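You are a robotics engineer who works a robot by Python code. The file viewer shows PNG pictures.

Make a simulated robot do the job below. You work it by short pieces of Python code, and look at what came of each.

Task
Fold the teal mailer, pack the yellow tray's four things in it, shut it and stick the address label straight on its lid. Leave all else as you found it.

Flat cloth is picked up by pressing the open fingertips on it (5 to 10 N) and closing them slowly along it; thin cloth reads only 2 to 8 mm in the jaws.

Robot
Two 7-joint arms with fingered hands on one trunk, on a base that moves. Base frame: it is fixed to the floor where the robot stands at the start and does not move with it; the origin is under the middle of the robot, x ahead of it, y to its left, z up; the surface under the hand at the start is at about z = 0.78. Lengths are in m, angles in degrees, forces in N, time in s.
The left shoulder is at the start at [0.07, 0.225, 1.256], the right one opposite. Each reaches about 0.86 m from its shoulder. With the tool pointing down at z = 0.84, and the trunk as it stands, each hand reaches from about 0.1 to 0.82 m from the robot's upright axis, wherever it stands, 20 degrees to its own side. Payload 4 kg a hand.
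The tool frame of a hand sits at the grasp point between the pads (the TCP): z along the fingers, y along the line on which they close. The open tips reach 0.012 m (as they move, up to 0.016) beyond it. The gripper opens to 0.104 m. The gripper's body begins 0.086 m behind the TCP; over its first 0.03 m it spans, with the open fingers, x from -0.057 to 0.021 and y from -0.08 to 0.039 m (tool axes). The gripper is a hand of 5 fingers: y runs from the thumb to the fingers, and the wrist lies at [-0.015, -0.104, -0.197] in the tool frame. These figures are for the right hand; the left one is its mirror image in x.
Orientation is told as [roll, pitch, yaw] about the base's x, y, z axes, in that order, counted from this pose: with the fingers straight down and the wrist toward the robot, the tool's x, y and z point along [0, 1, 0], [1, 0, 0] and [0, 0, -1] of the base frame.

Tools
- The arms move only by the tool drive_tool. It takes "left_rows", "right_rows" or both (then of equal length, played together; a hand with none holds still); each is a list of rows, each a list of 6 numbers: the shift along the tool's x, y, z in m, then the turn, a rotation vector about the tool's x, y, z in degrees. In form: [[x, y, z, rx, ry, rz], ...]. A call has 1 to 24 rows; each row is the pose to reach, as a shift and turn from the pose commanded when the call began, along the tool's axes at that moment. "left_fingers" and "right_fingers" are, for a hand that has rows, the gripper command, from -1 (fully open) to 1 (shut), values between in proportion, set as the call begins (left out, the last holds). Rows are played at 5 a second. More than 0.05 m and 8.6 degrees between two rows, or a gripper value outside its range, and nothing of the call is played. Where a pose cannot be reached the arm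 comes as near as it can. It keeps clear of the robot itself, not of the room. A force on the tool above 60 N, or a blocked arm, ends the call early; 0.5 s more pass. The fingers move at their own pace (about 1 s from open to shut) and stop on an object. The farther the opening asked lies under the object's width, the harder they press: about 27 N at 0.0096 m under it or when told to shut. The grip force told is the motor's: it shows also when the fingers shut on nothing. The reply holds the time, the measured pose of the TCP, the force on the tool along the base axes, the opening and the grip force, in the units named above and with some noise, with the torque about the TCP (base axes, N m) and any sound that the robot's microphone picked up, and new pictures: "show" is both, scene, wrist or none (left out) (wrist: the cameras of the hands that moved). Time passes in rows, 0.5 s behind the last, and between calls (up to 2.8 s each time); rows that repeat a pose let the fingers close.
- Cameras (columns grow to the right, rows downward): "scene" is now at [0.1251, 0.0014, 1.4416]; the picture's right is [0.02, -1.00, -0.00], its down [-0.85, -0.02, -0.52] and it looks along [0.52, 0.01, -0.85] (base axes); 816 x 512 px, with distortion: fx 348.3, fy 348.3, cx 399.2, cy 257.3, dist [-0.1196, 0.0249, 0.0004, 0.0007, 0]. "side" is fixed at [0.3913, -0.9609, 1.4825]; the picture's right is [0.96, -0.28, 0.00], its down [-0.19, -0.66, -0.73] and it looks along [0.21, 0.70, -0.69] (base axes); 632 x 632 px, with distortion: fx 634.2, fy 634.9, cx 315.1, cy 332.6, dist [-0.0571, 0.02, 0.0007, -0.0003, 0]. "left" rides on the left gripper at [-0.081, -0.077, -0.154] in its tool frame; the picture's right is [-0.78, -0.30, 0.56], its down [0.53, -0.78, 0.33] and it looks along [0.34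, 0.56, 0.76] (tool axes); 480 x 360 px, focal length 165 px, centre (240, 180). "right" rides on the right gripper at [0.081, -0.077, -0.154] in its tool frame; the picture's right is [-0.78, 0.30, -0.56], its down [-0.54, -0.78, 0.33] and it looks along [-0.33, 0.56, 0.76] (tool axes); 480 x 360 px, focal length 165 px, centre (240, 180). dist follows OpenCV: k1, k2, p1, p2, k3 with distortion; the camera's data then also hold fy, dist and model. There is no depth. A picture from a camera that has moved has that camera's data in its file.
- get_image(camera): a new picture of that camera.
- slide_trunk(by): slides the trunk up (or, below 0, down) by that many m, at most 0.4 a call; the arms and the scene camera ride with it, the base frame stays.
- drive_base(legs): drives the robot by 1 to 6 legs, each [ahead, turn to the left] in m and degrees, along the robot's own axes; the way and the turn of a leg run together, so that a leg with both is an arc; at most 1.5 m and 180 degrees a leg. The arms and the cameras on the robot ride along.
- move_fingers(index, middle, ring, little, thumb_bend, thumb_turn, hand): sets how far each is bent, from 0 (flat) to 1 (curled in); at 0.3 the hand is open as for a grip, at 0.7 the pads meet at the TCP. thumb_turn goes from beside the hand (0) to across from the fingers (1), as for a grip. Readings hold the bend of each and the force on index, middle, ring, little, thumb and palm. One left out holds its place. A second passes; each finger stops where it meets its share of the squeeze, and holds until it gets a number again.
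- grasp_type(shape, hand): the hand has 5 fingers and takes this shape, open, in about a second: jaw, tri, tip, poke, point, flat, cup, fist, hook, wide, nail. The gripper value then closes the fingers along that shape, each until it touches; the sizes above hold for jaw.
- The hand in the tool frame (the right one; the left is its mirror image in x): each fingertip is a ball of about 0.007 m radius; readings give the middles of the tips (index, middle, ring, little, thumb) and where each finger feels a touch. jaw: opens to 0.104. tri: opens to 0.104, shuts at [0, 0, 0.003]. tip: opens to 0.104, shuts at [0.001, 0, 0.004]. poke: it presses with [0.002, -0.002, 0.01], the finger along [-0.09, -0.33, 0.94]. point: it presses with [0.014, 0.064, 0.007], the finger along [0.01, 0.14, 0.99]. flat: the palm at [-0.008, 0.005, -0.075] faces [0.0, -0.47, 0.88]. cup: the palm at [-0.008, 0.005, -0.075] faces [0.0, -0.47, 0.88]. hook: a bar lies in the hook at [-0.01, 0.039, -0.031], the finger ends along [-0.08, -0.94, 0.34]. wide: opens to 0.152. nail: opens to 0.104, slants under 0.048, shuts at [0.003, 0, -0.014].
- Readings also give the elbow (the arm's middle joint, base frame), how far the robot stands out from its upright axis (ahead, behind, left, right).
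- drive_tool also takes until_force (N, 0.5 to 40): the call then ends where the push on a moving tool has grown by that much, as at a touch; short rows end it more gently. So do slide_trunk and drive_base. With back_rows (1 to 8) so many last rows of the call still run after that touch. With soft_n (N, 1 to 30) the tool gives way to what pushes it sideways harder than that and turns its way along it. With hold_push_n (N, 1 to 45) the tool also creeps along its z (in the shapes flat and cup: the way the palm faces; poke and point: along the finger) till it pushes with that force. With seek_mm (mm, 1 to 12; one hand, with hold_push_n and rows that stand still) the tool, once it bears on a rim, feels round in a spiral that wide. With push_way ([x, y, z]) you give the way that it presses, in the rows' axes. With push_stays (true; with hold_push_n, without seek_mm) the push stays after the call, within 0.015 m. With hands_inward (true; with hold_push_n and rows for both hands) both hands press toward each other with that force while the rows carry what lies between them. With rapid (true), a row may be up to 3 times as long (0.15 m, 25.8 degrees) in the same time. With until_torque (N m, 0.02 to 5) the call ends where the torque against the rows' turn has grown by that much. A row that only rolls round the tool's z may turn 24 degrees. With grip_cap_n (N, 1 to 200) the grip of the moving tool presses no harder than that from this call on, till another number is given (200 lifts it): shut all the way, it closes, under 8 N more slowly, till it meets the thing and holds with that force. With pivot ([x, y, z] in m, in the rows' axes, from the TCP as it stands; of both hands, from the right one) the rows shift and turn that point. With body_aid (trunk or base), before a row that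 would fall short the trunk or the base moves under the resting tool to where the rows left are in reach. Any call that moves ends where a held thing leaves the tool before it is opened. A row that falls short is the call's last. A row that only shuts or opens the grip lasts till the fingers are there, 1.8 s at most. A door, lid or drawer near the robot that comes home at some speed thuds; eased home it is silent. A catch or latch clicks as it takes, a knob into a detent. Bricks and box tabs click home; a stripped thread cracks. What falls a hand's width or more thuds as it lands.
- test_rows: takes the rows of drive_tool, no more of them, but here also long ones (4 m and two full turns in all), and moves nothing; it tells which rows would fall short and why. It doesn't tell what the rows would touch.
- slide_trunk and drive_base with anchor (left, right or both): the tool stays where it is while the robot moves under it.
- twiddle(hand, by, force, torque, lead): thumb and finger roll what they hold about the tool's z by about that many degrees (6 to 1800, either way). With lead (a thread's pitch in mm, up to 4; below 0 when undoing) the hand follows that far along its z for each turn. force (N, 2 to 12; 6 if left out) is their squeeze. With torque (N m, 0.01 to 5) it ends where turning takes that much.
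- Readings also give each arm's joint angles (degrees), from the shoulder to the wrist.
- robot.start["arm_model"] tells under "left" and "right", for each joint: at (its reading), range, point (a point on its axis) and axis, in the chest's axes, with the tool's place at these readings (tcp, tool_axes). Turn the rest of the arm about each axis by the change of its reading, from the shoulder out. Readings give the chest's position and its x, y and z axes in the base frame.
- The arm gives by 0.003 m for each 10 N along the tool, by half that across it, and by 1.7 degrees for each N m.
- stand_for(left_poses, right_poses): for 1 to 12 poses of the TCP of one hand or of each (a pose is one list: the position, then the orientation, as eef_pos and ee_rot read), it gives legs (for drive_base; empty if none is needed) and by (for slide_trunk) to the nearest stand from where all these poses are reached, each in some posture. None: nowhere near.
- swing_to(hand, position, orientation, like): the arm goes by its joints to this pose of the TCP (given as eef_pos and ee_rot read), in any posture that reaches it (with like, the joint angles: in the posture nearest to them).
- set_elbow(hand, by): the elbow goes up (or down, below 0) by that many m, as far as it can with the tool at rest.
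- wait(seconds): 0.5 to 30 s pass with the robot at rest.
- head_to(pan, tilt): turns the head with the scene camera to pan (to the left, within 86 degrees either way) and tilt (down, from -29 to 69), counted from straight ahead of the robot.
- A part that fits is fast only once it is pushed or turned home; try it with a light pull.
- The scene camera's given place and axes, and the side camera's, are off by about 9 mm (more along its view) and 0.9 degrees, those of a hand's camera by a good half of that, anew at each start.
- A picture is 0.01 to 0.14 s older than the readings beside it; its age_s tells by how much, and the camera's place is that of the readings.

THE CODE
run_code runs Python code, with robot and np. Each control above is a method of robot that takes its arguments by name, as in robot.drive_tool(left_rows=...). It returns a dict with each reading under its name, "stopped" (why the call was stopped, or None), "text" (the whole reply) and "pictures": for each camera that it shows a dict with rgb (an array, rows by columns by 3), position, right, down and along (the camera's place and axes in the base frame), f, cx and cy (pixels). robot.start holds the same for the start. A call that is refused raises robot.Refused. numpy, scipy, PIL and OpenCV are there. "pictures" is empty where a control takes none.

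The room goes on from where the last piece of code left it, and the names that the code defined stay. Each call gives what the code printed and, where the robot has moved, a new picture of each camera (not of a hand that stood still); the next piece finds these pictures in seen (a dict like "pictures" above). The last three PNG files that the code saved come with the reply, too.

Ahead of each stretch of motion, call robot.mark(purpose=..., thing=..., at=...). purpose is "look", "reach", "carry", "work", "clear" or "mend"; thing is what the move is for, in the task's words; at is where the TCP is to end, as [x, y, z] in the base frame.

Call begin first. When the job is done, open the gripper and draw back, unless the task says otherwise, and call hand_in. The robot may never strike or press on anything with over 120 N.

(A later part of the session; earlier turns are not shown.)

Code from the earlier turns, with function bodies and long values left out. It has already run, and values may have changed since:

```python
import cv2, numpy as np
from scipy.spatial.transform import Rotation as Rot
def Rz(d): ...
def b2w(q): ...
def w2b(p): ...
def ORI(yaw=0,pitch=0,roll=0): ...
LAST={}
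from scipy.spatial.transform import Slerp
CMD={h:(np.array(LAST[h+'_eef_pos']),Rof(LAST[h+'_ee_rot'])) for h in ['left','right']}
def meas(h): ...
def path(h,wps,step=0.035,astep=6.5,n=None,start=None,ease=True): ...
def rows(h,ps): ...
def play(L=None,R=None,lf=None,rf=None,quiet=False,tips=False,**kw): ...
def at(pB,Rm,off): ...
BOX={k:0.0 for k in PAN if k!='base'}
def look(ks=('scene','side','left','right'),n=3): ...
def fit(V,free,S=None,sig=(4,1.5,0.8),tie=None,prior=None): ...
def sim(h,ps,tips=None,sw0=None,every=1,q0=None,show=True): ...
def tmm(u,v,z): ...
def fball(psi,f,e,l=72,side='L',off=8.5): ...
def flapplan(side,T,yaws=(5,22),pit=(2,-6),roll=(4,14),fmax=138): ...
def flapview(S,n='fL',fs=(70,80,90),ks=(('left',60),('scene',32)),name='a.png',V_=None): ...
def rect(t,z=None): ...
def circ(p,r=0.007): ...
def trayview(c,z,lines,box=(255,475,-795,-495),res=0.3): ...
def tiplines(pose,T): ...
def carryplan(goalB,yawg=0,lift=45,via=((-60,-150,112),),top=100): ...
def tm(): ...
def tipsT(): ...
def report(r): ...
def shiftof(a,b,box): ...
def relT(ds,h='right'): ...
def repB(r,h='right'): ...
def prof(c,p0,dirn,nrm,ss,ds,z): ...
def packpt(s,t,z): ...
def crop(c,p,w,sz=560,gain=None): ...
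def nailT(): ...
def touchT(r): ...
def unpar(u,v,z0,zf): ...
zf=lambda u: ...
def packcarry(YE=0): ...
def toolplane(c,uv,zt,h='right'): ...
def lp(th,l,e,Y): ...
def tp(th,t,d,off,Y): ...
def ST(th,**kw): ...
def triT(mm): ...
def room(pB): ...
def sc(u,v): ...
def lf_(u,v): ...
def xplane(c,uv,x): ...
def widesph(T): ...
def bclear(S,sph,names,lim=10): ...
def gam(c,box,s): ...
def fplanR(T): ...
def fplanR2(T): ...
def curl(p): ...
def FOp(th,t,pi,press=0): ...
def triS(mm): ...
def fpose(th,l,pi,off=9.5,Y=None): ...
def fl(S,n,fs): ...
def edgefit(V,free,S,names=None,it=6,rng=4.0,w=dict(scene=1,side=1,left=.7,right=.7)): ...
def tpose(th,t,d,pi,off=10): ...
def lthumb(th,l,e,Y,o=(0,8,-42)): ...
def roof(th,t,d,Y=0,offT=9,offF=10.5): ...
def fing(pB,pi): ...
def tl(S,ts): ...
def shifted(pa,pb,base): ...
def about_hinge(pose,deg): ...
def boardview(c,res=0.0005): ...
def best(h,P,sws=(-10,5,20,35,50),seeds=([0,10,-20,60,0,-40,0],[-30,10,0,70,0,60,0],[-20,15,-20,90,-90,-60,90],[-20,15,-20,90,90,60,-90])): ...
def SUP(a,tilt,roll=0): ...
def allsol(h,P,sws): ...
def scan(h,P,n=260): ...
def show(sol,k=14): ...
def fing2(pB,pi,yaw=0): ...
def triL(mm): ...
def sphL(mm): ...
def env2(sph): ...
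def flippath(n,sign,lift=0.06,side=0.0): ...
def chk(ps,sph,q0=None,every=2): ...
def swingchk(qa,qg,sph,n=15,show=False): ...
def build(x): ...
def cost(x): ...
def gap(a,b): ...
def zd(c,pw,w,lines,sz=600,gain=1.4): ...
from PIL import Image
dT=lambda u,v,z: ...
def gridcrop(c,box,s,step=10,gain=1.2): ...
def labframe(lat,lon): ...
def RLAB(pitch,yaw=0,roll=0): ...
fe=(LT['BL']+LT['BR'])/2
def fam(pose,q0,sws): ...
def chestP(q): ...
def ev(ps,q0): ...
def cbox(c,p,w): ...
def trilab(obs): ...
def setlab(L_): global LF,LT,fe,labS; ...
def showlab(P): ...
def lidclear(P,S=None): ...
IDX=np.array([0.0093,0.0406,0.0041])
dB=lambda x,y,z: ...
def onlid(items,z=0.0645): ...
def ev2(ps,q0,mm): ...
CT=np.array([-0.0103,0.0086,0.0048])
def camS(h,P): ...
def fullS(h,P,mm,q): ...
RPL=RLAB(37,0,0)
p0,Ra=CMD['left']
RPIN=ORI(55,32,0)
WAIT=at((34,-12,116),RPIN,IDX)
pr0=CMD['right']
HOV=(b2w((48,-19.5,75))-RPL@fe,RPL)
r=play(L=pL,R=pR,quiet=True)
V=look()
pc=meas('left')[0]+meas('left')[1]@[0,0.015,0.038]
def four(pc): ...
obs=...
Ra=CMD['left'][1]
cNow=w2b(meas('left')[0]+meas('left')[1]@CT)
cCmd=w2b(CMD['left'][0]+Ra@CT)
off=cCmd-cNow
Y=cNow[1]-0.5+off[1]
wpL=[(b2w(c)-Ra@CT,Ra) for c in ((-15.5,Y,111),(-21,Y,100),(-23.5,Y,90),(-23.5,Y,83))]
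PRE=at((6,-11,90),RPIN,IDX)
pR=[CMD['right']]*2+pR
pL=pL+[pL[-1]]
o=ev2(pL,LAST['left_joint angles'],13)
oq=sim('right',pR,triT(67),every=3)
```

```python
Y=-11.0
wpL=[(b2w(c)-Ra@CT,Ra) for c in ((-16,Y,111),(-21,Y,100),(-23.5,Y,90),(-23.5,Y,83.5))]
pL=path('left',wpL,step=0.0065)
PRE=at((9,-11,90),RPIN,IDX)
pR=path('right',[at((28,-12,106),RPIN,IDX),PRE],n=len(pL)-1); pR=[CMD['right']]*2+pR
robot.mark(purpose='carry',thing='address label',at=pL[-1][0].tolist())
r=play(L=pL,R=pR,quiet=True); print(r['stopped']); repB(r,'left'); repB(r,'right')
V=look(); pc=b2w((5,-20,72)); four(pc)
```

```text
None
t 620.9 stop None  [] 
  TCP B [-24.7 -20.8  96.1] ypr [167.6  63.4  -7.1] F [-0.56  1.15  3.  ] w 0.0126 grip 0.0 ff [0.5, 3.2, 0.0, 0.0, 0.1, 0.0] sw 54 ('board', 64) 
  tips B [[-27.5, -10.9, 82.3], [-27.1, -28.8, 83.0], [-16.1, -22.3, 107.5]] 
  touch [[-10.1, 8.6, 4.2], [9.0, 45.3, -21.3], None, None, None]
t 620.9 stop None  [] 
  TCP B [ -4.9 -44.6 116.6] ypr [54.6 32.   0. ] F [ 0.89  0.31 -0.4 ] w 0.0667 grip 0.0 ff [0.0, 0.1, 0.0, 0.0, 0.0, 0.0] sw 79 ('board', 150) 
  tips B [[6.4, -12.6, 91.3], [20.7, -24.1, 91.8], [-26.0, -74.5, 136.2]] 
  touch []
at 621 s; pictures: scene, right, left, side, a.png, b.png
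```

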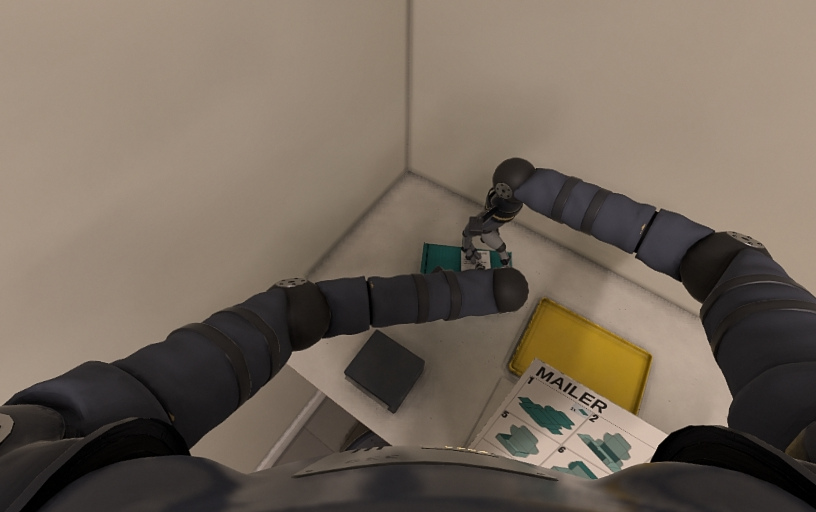

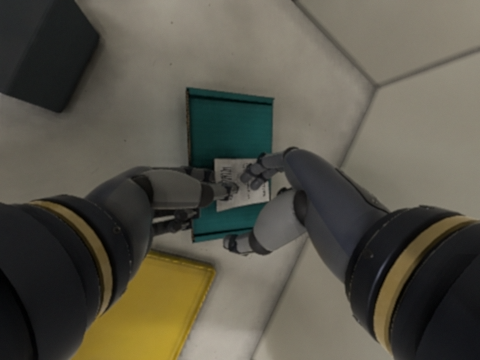

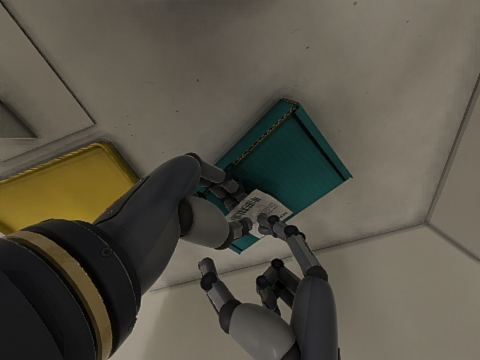

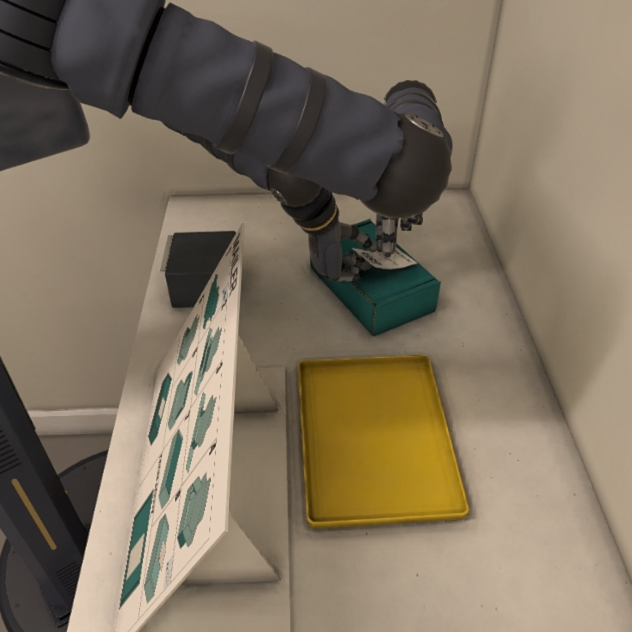

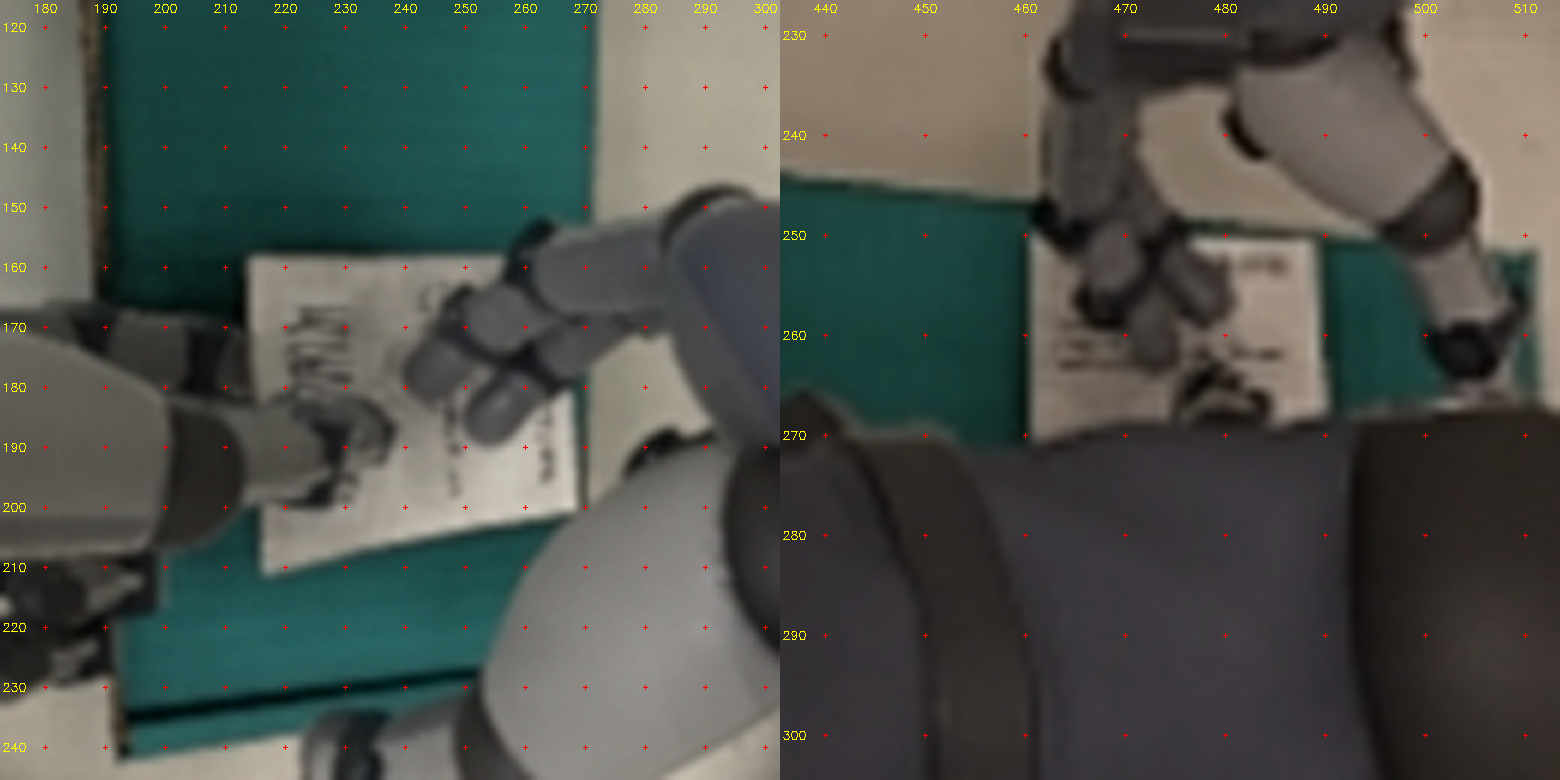

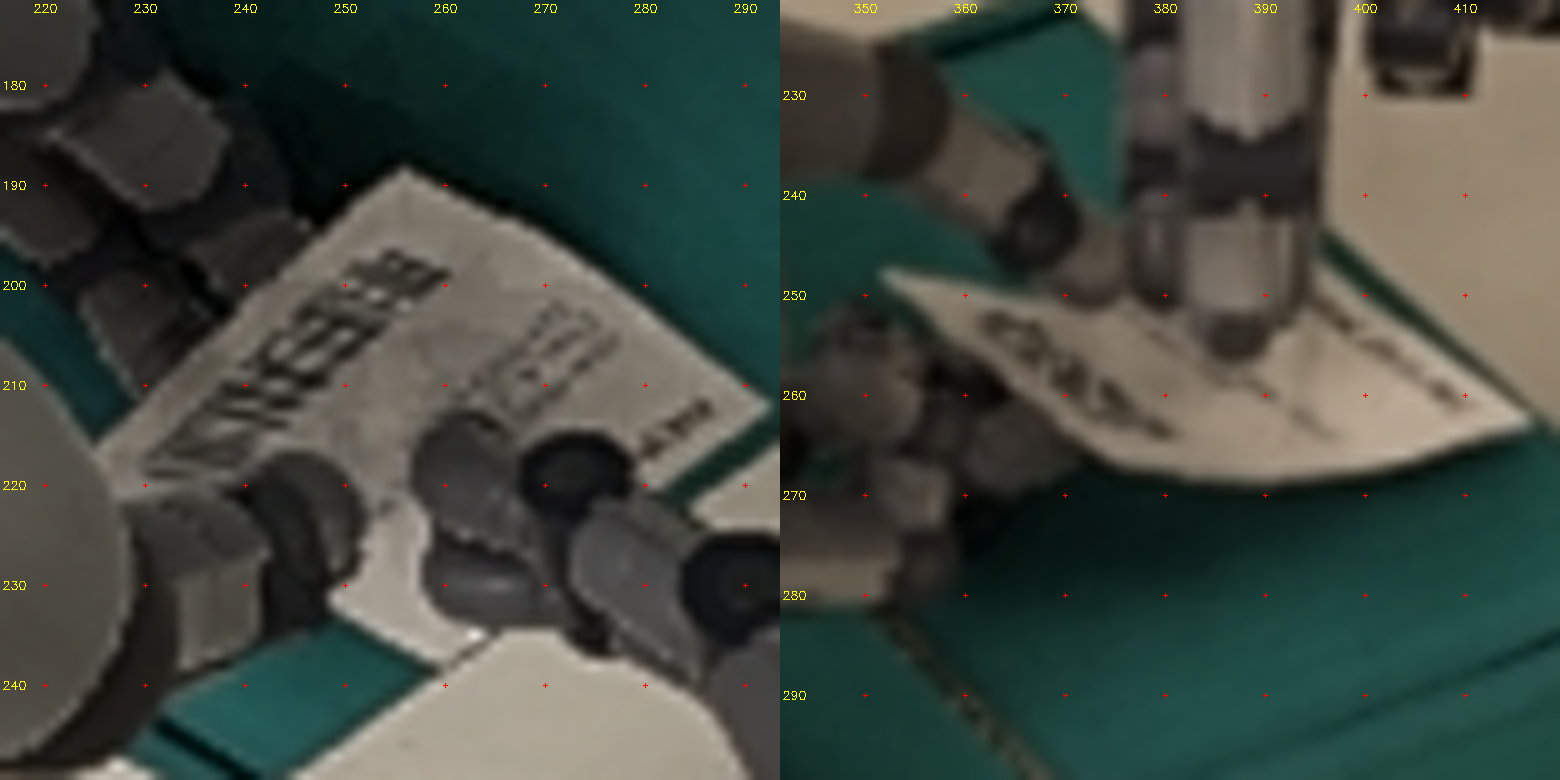

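```python
onlid((('BR','right',(268.7,200.3)),('BL','scene',(460.5,248.8)),('BR','scene',(488.7,250.2)),('BR','side',(417.0,262.5)),('BL','left',(292.8,212.2)),('BR','left',(259.5,238.3)),('Ledge','right',(255,157.5))),z=0.0655)
obs={'FR':[('right',(216.0,211.7)),('side',(374.8,267.0))],
'FL':[('right',(213.8,157.8)),('left',(255.8,188.0)),('side',(351.3,247.3))]}
_=trilab(obs)
S2=fit(V,['x','y','yaw'],dict(BOX),sig=(3,1.5,0.8))
```

```text
BR right [[ 57.6 -53.5  65.5]]
BL scene [[53.8 14.7 65.5]]
BR scene [[ 58.1 -52.   65.5]]
BR side [[ 58.2 -47.4  65.5]]
BL left [[51.5 12.5 65.5]]
BR left [[ 56.8 -56.3  65.5]]
Ledge right [[33.1 14.5 65.5]]
FR B [-32.  -53.8  94.5] [[0.1, 0.1], [-0.1, 0.0]] tool [33.6  1.4 -3.5]
FL B [-33.2  13.7  90.3] [[-0.4, 0.5], [0.9, 0.2], [-0.1, 0.1]] tool [-33.   12.2  -7.5]
fit {'x': 722.1, 'y': -161.8, 'yaw': 13.1} sd [0.3 0.2 0.2] rms 0.077
at 621 s; pictures: none, as the robot has not moved
```

```python
p0,Ra=CMD['left']
pL=[(p0+dB(-1,0,2.5),Ra),(p0+dB(-4,0,3.5),Ra),(p0+dB(-6.5,0,3.5),Ra)]
RPIN=ORI(55,32,2)
pR=[at((7.5,-11.5,z),RPIN,IDX) for z in (89,86,82,77,72.5,69,66.5,66,66,66)]
robot.mark(purpose='work',thing='address label',at=pR[-1][0].tolist())
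r=play(L=pL,R=pR,quiet=True); print(r['stopped']); repB(r,'left'); repB(r,'right'); print(r.get('right_mean force'),r.get('left_mean force'))
V=look(); pc=b2w((0,-20,72)); four(pc)
```

```text
None
t 624.1 stop None  [] 
  TCP B [-32.1 -20.3  97.8] ypr [167.4  63.5  -7.3] F [-0.03 -1.02  1.  ] w 0.0134 grip 0.0 ff [0.2, 0.1, 0.0, 0.0, 0.0, 0.1] sw 53 ('board', 58) 
  tips B [[-34.2, -11.1, 84.4], [-35.5, -29.2, 82.4], [-23.5, -21.9, 109.2]] 
  touch []
t 624.1 stop None  [] 
  TCP B [ -4.2 -45.3  95.1] ypr [54.5 31.2  1.6] F [-1.81 -1.64 11.6 ] w 0.0652 grip 0.0 ff [6.3, 5.5, 0.1, 0.0, 0.1, 0.1] sw 78 ('board', 142) 
  tips B [[8.1, -15.2, 71.6], [20.7, -24.7, 71.3], [-25.7, -75.2, 114.2]] 
  touch [[9.3, 42.8, 11.4], [-12.0, 40.1, 10.6], None, None, None]
[-1.26, -0.63, 10.48] [-0.14, 0.17, 0.07]
at 624 s; pictures: scene, right, left, side, a.png, b.png
```

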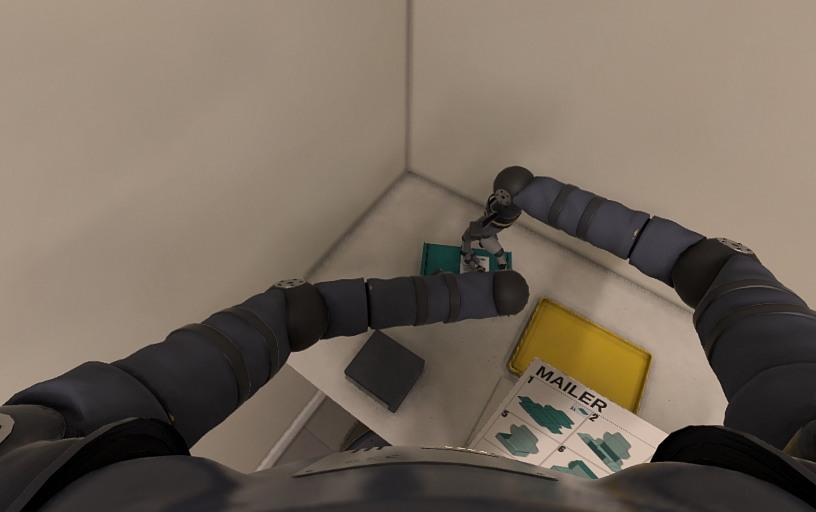

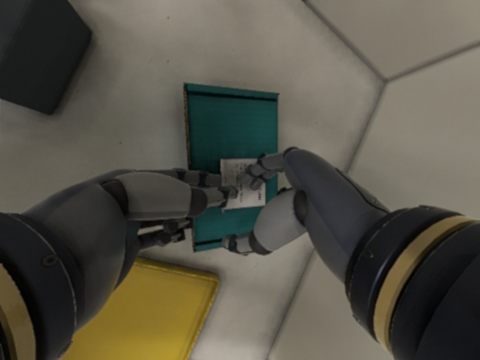

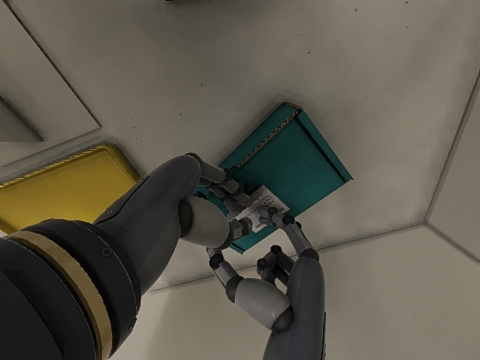

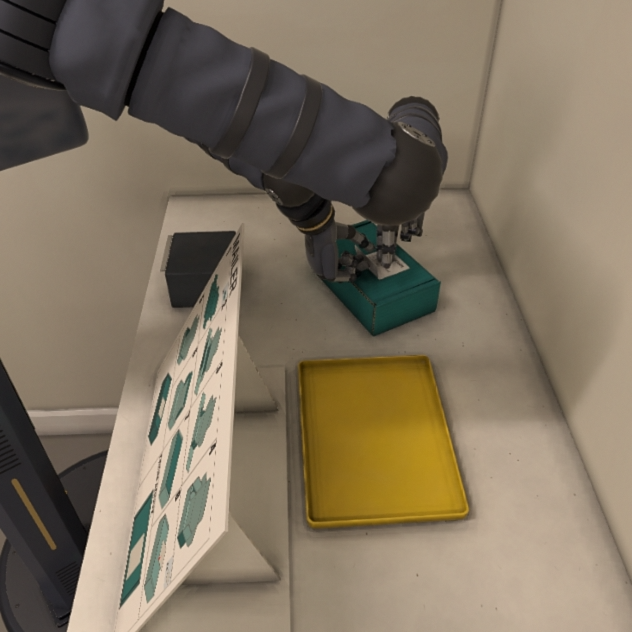

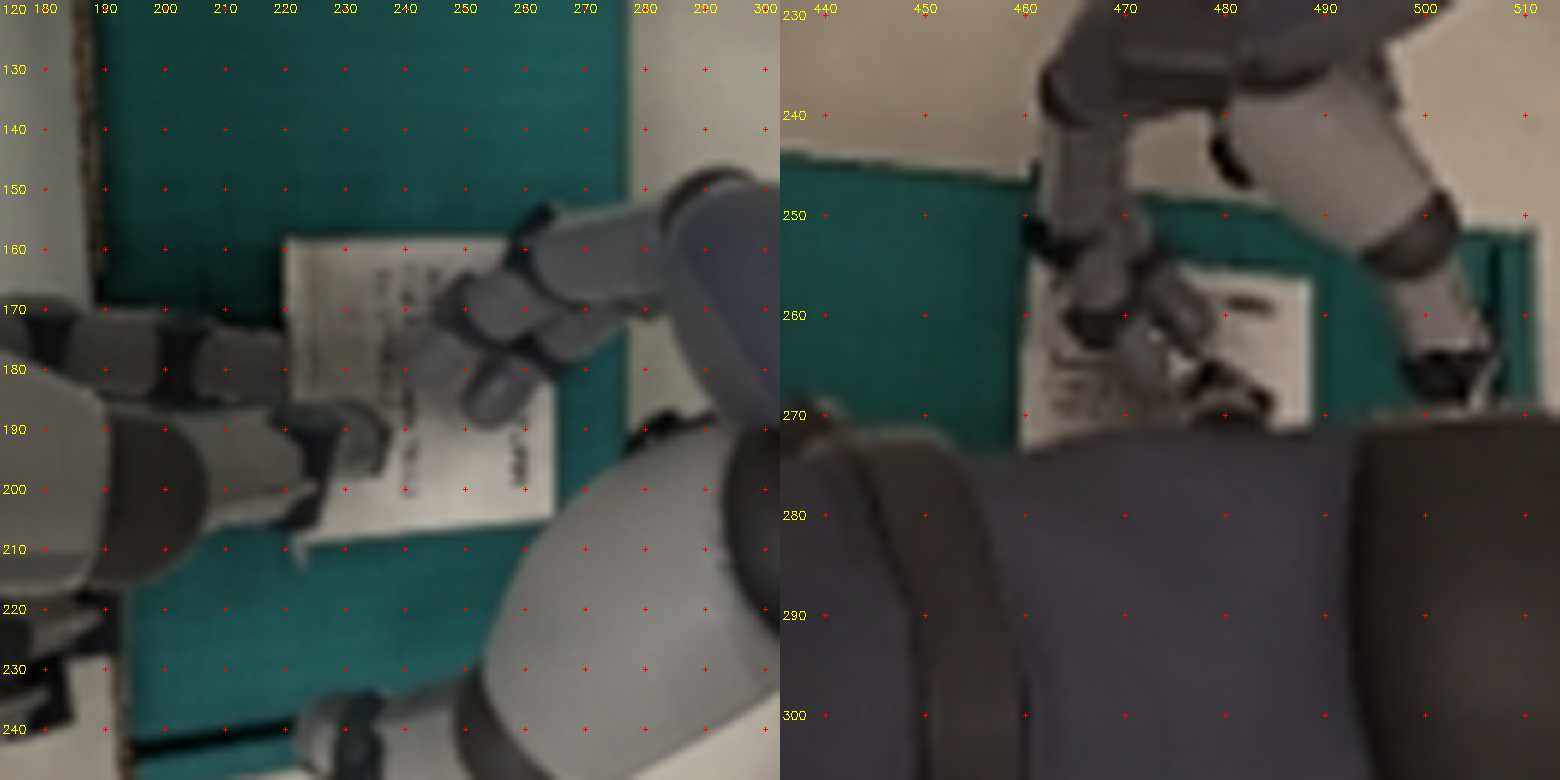

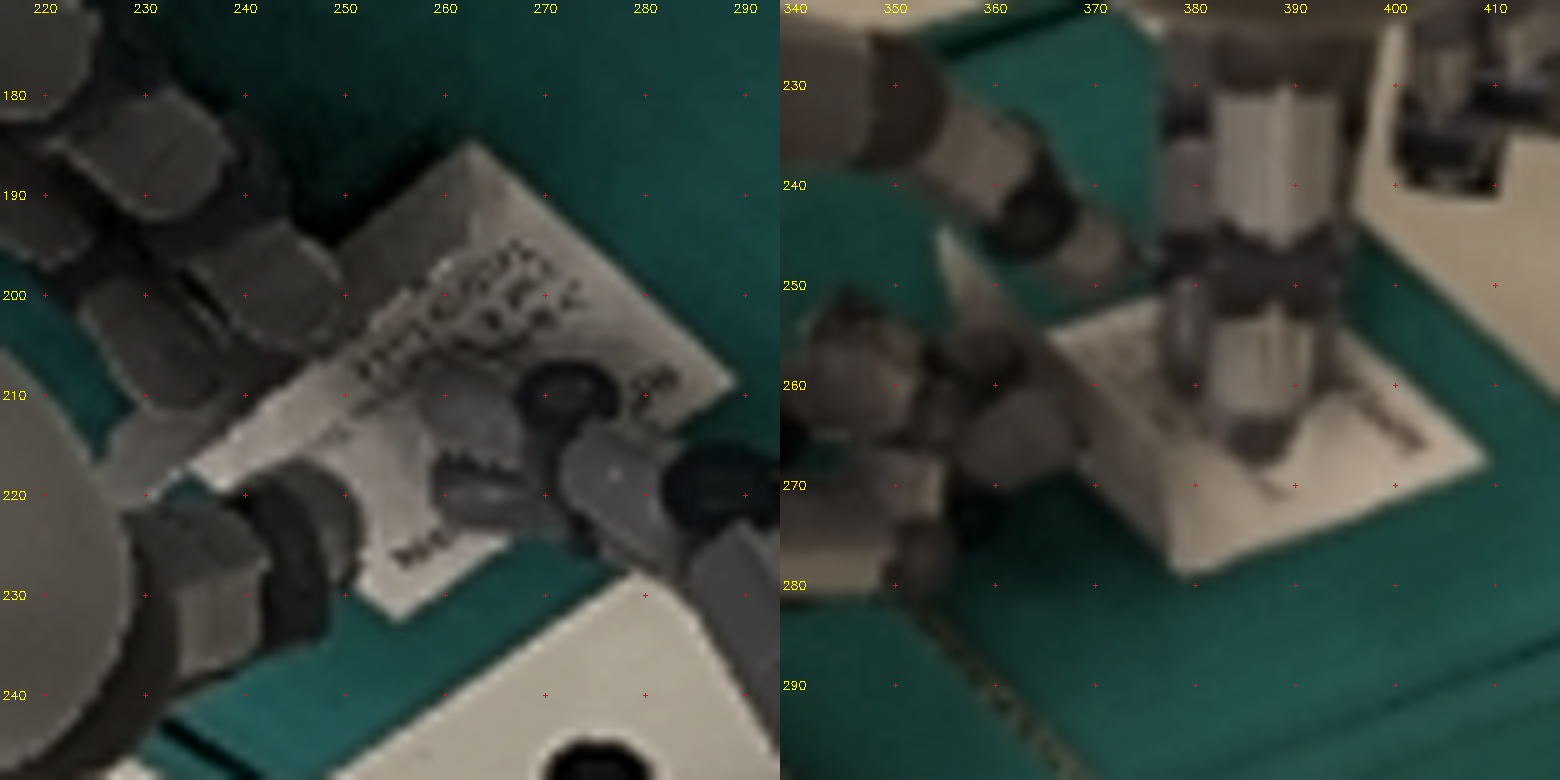

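```python
onlid((('BR','right',(265.2,204.6)),('BL','scene',(460.5,253.0)),('BR','scene',(488.7,256.4)),('BR','side',(409.8,267.6)),('BL','left',(289.4,208.6)),('BR','left',(255.2,232.8)),('Ledge','right',(255,157.9)),('Ledge','right',(225,158.3)),('Redge','right',(226,209.3)),('KL','left',(262.6,184.4)),('KR','side',(378,279.3)),('KL','side',(364.5,254.5))),z=0.064)
S2=fit(V,['x','y','yaw'],dict(BOX),sig=(3,1.5,0.8))
print(LAST['left_finger forces'])
```

```text
BR right [[ 42.  -53.6  64. ]]
BL scene [[42.5 13.9 64. ]]
BR scene [[ 41.2 -52.3  64. ]]
BR side [[ 41.  -51.3  64. ]]
BL left [[39.7 11.5 64. ]]
BR left [[ 39.4 -55.5  64. ]]
Ledge right [[27.2 14.1 64. ]]
Ledge right [[-15.   14.4  64. ]]
Redge right [[-16.2 -54.   64. ]]
KL left [[-20.8  12.3  64. ]]
KR side [[-21.6 -51.   64. ]]
KL side [[-4.3 16.  64. ]]
fit {'x': 722.4, 'y': -162.1, 'yaw': 13.0} sd [0.2 0.2 0.2] rms 0.058
[0.2, 0.1, 0.0, 0.0, 0.0, 0.1]
at 624 s; pictures: none, as the robot has not moved
```

```python
p0,Ra=CMD['left']
pL=path('left',[(p0+dB(-15,1,0),Ra)],n=4)
robot.mark(purpose='clear',thing='address label',at=pL[-1][0].tolist())
r=play(L=pL,quiet=True); print(r['stopped']); repB(r,'left'); repB(r,'right')
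V=look(); pc=b2w((-5,-20,70)); four(pc)
```

```text
None
t 625.3 stop None  [] 
  TCP B [-46.8 -19.3  99. ] ypr [167.4  63.5  -7.3] F [-0.24 -0.15 -1.2 ] w 0.0134 grip 0.1 ff [0.0, 0.1, 0.0, 0.0, 0.0, 0.1] sw 53 ('board', 46) 
  tips B [[-48.9, -10.1, 85.6], [-50.2, -28.2, 83.6], [-38.3, -20.9, 110.4]] 
  touch []
t 625.3 stop None  [] 
  TCP B [ -4.2 -45.4  95.6] ypr [54.4 31.2  1.7] F [-2.54 -2.6  11.3 ] w 0.0667 grip 0.1 ff [7.9, 4.5, 0.1, 0.1, 0.0, 0.1] sw 78 ('board', 143) 
  tips B [[8.1, -15.3, 72.1], [21.9, -24.7, 71.4], [-25.7, -75.3, 114.7]] 
  touch [[8.1, 42.5, 11.2], [-11.8, 41.3, 11.8], None, None, None]
at 625 s; pictures: scene, left, side, a.png, b.png
```

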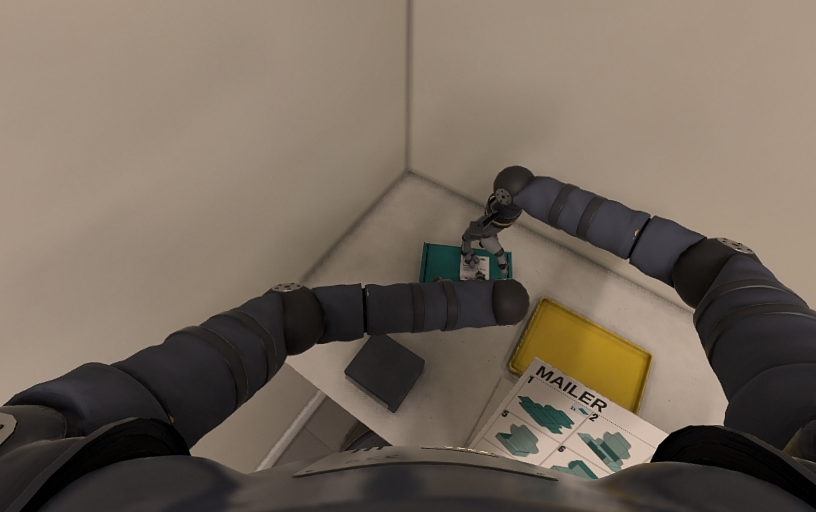

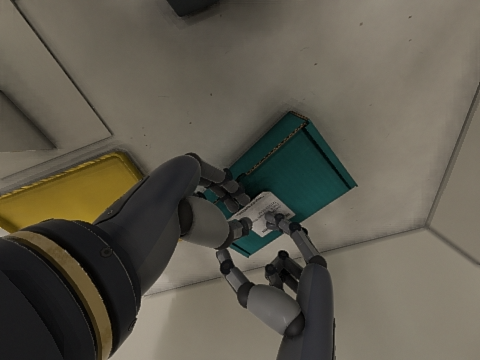

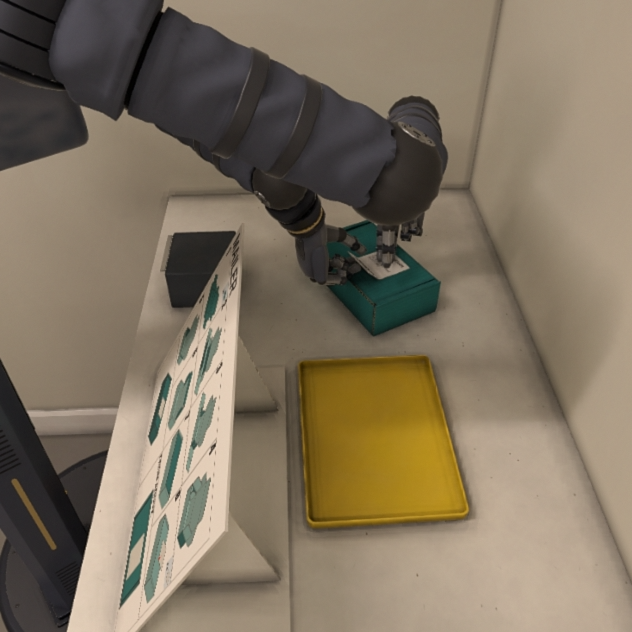

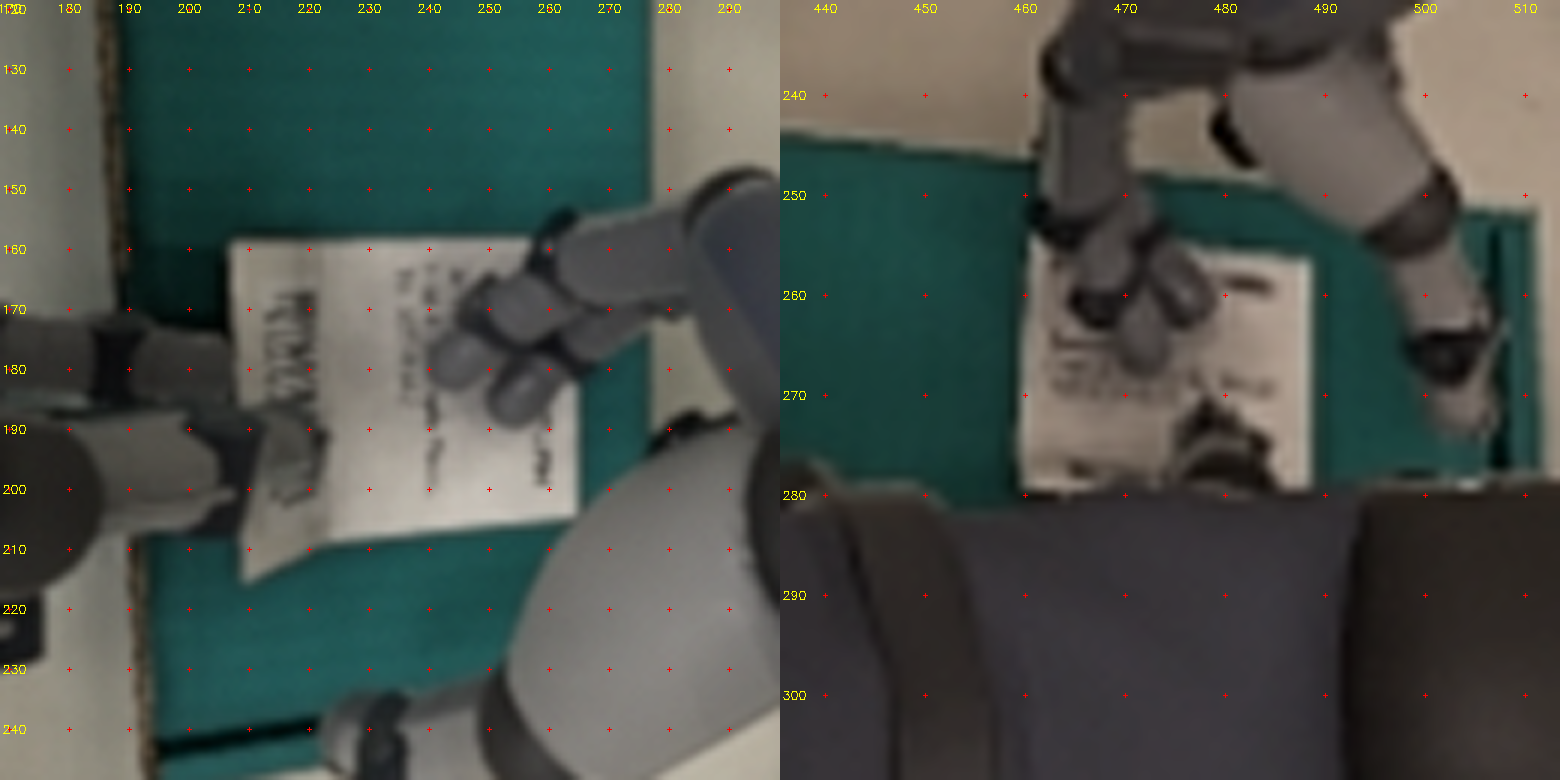

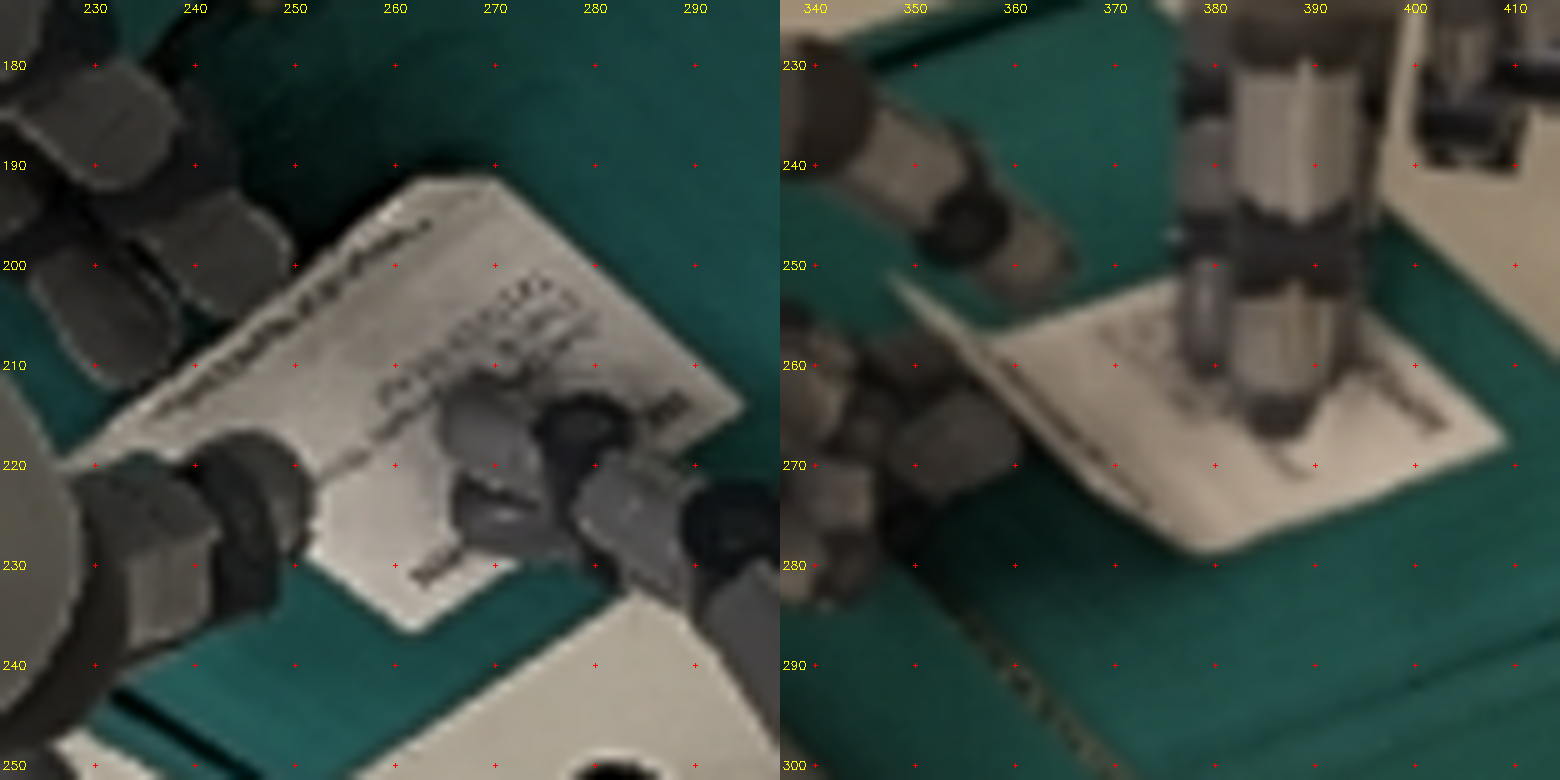

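```python
p0,Ra=CMD['left']
OUT=(tmm(268,-335,915),Rz(-14)@Ra)
pL=path('left',[(p0+dB(-16,2,1),Ra),(p0+dB(-42,16,8),Rz(-4)@Ra),OUT],step=0.018,astep=4)
o=ev2(pL,LAST['left_joint angles'],13)
robot.mark(purpose='clear',thing='address label',at=OUT[0].tolist())
r=play(L=pL,quiet=True); print(r['stopped']); repB(r,'left'); repB(r,'right')
V=look(); pc=b2w((-5,-20,70)); four(pc)
```

```text
0 [-58 -20  97] e0.000 [42, -6, -90, 76, 16, -80, -106] sw 52 wall 158 board 38 torso 16 hand ('board', 38) lid (np.float64(10.1), [-68.0, -27.0, 81.0])
1 [-71 -16  98] e0.000 [41, -5, -90, 79, 15, -81, -105] sw 52 wall 151 board 35 torso 20 hand ('board', 35) lid (np.float64(15.7), [-72.0, -6.0, 85.0])
2 [-84  -8 102] e0.000 [41, -2, -91, 84, 15, -82, -106] sw 53 wall 138 board 38 torso 27 hand ('board', 38) lid (np.float64(26.0), [-85.0, 2.0, 89.0])
3 [-95   1 107] e0.000 [41, 1, -92, 89, 15, -83, -107] sw 54 wall 124 board 48 torso 35 hand ('board', 48) lid (np.float64(36.8), [-95.0, 11.0, 94.0])
4 [-103   12  114] e0.000 [42, 4, -93, 94, 15, -83, -108] sw 55 wall 107 board 63 torso 44 hand ('disp', 57) lid (np.float64(47.3), [-103.0, 22.0, 100.0])
5 [-109   24  121] e0.000 [43, 7, -93, 99, 16, -83, -109] sw 56 wall 90 board 81 torso 53 hand ('disp', 55) lid (np.float64(56.3), [-109.0, 35.0, 107.0])
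6 [-113   36  128] e0.000 [43, 10, -93, 103, 17, -83, -111] sw 57 wall 75 board 98 torso 61 hand ('disp', 57) lid (np.float64(63.4), [-112.0, 47.0, 114.0])
7 [-114   48  135] e0.000 [44, 13, -93, 106, 18, -83, -112] sw 59 wall 61 board 115 torso 69 hand ('disp', 60) lid (np.float64(69.4), [-113.0, 58.0, 121.0])
None
t 627.4 stop None  [] 
  TCP B [-115.2   48.9  136.6] ypr [153.8  63.8  -6.6] F [ 0.81 -0.49 -0.1 ] w 0.0134 grip 0.1 ff [0.0, 0.0, 0.0, 0.0, 0.0, 0.0] sw 59 ('wall', 59) 
  tips B [[-113.9, 58.7, 123.6], [-120.7, 41.1, 121.2], [-107.4, 45.4, 148.1]] 
  touch []
t 627.4 stop None  [] 
  TCP B [ -3.4 -43.3  96.9] ypr [54.4 31.1  1.6] F [-2.12 -1.67 12.9 ] w 0.0669 grip 0.1 ff [6.9, 6.7, 0.1, 0.1, 0.1, 0.1] sw 78 ('board', 143) 
  tips B [[7.3, -11.4, 73.0], [22.7, -22.6, 72.8], [-25.0, -73.2, 115.9]] 
  touch [[6.6, 43.6, 10.6], [-12.8, 40.7, 11.8], None, None, None]
at 627 s; pictures: scene, left, side, a.png, b.png
```

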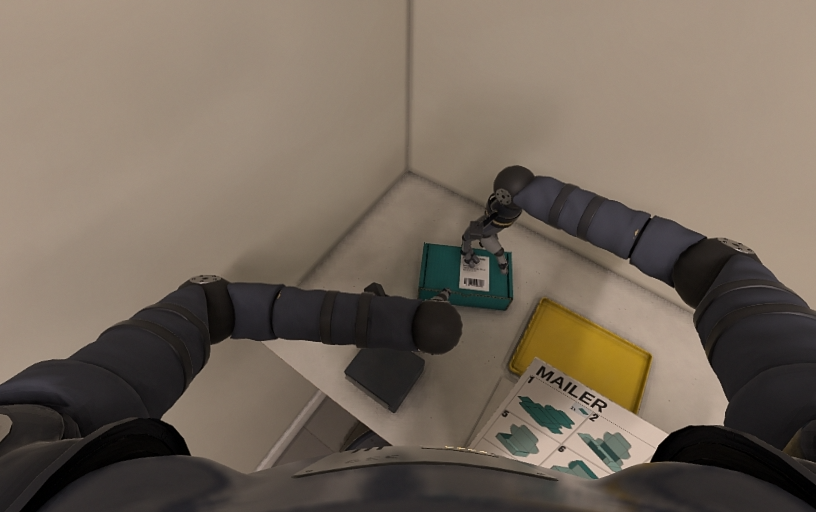

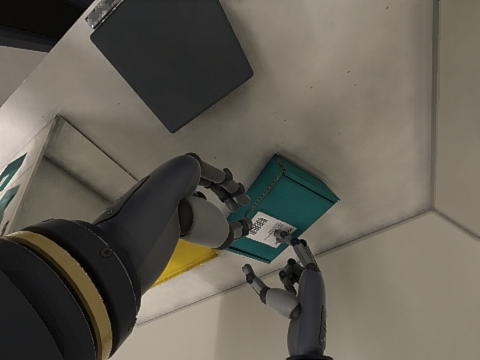

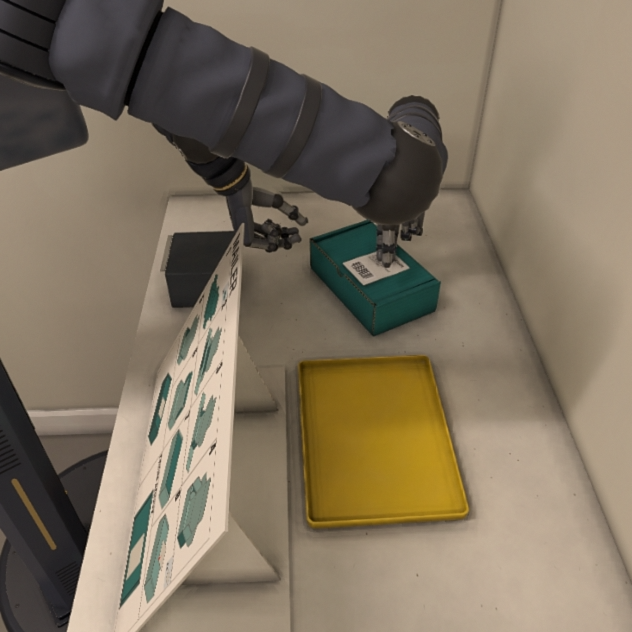

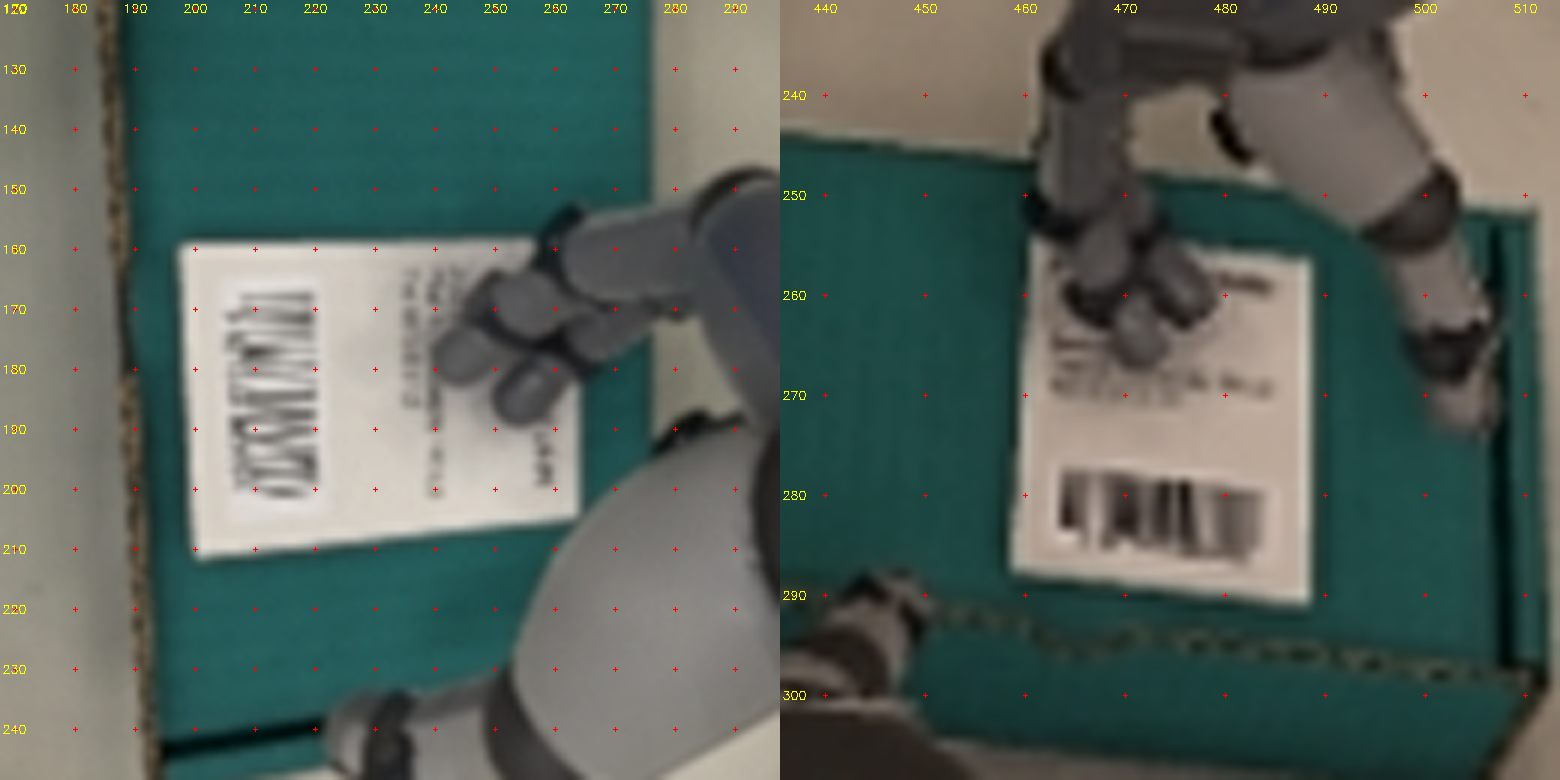

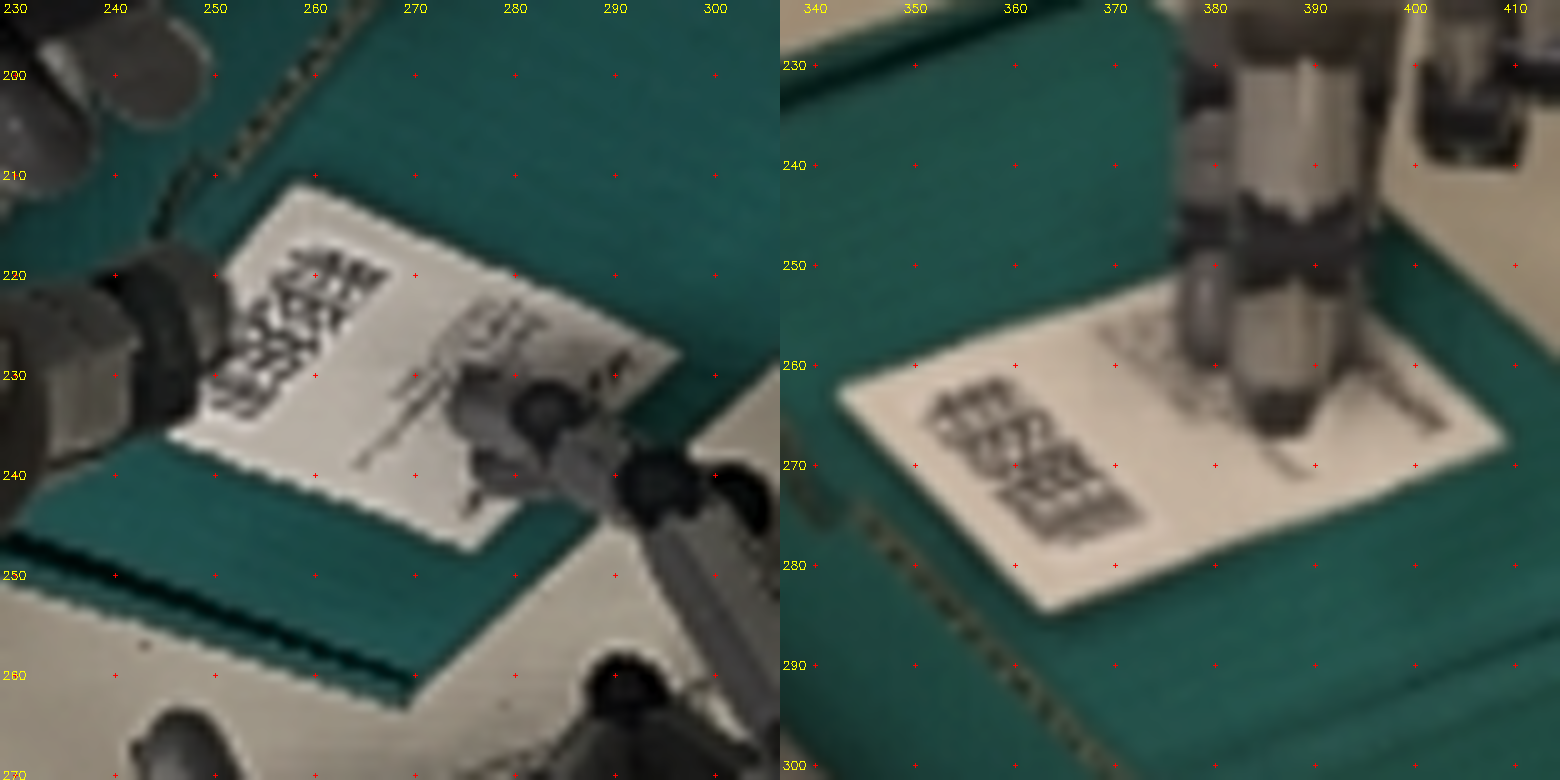

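```python
def pressrows(pts,start):
    ps=[]; cur=np.array(start,float)
    for (x,y,z) in pts:
        a=np.array([cur[0],cur[1],80.]); b=np.array([x,y,80.]); n=max(1,int(np.ceil(np.linalg.norm(b-a)/26)))
        ps.append((cur[0],cur[1],76.)); 
        for i in range(1,n+1): f=i/(n+0.35); q=a+(b-a)*f; ps.append((q[0],q[1],84.))
        ps+= [(x,y,78.),(x,y,72.),(x,y,z+1),(x,y,z),(x,y,z)]
        cur=np.array([x,y,z])
    return [at(p,RPIN,IDX) for p in ps]
PA=pressrows([(-41,3,65),(-41,-34,65)],(7.5,-11.5,66))
PB=pressrows([(-11,-16,65.5),(19,-34,66.3),(19,3,66.3)],(-41,-34,65))
print(len(PA),len(PB))
oq=sim('right',PA+PB,triT(67),every=4)
LSn=fullS('left',meas('left'),13,np.array(LAST['left_joint angles']))
print(min(gap(LSn,fullS('right',b,67,y[1])) for b,y in zip(PA+PB,oq)))
print(robot.test_rows(right_rows=rows('right',PA))['text'][:60]); print(robot.test_rows(right_rows=rows('right',PB[:24]))['text'][:60])
```

```text
16 24
   0 [ -3. -43. 101.] e0.000 q [57, 30, -80, 75, 66, -71, -3] sw78 arm ('board', 144) hand ('back', 155)
   4 [-52. -29.  97.] e0.000 q [54, 33, -81, 86, 62, -72, 7] sw78 arm ('board', 137) hand ('board', 161)
   8 [-52. -29. 101.] e0.000 q [55, 33, -81, 87, 62, -72, 7] sw77 arm ('board', 139) hand ('board', 162)
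   12 [-52. -66.  97.] e0.000 q [54, 38, -81, 88, 63, -70, 4] sw80 arm ('board', 143) hand ('board', 142)
   16 [-52. -66. 101.] e0.000 q [54, 38, -81, 89, 63, -71, 4] sw80 arm ('board', 145) hand ('board', 142)
   20 [-22. -48.  97.] e0.000 q [55, 33, -80, 80, 65, -71, 0] sw78 arm ('board', 142) hand ('back', 169)
   24 [-22. -48. 101.] e0.000 q [56, 33, -80, 80, 65, -71, 0] sw78 arm ('board', 144) hand ('back', 169)
   28 [  8. -66.  97.] e0.000 q [57, 32, -79, 72, 68, -70, -7] sw79 arm ('back', 140) hand ('back', 134)
   32 [  8. -66. 101.] e0.000 q [57, 32, -79, 73, 68, -71, -6] sw79 arm ('back', 140) hand ('back', 134)
   36 [  8. -29.  97.] e0.000 q [57, 27, -80, 70, 66, -71, -4] sw77 arm ('board', 142) hand ('back', 151)
   39 [  8. -29.  91.] e0.000 q [57, 26, -80, 69, 66, -70, -4] sw77 arm ('board', 140) hand ('back', 151)
45
every row is in reach
right fingertips at the last pose, as 
every row is in reach
right fingertips at the last pose, as
at 627 s; pictures: scene, side
```

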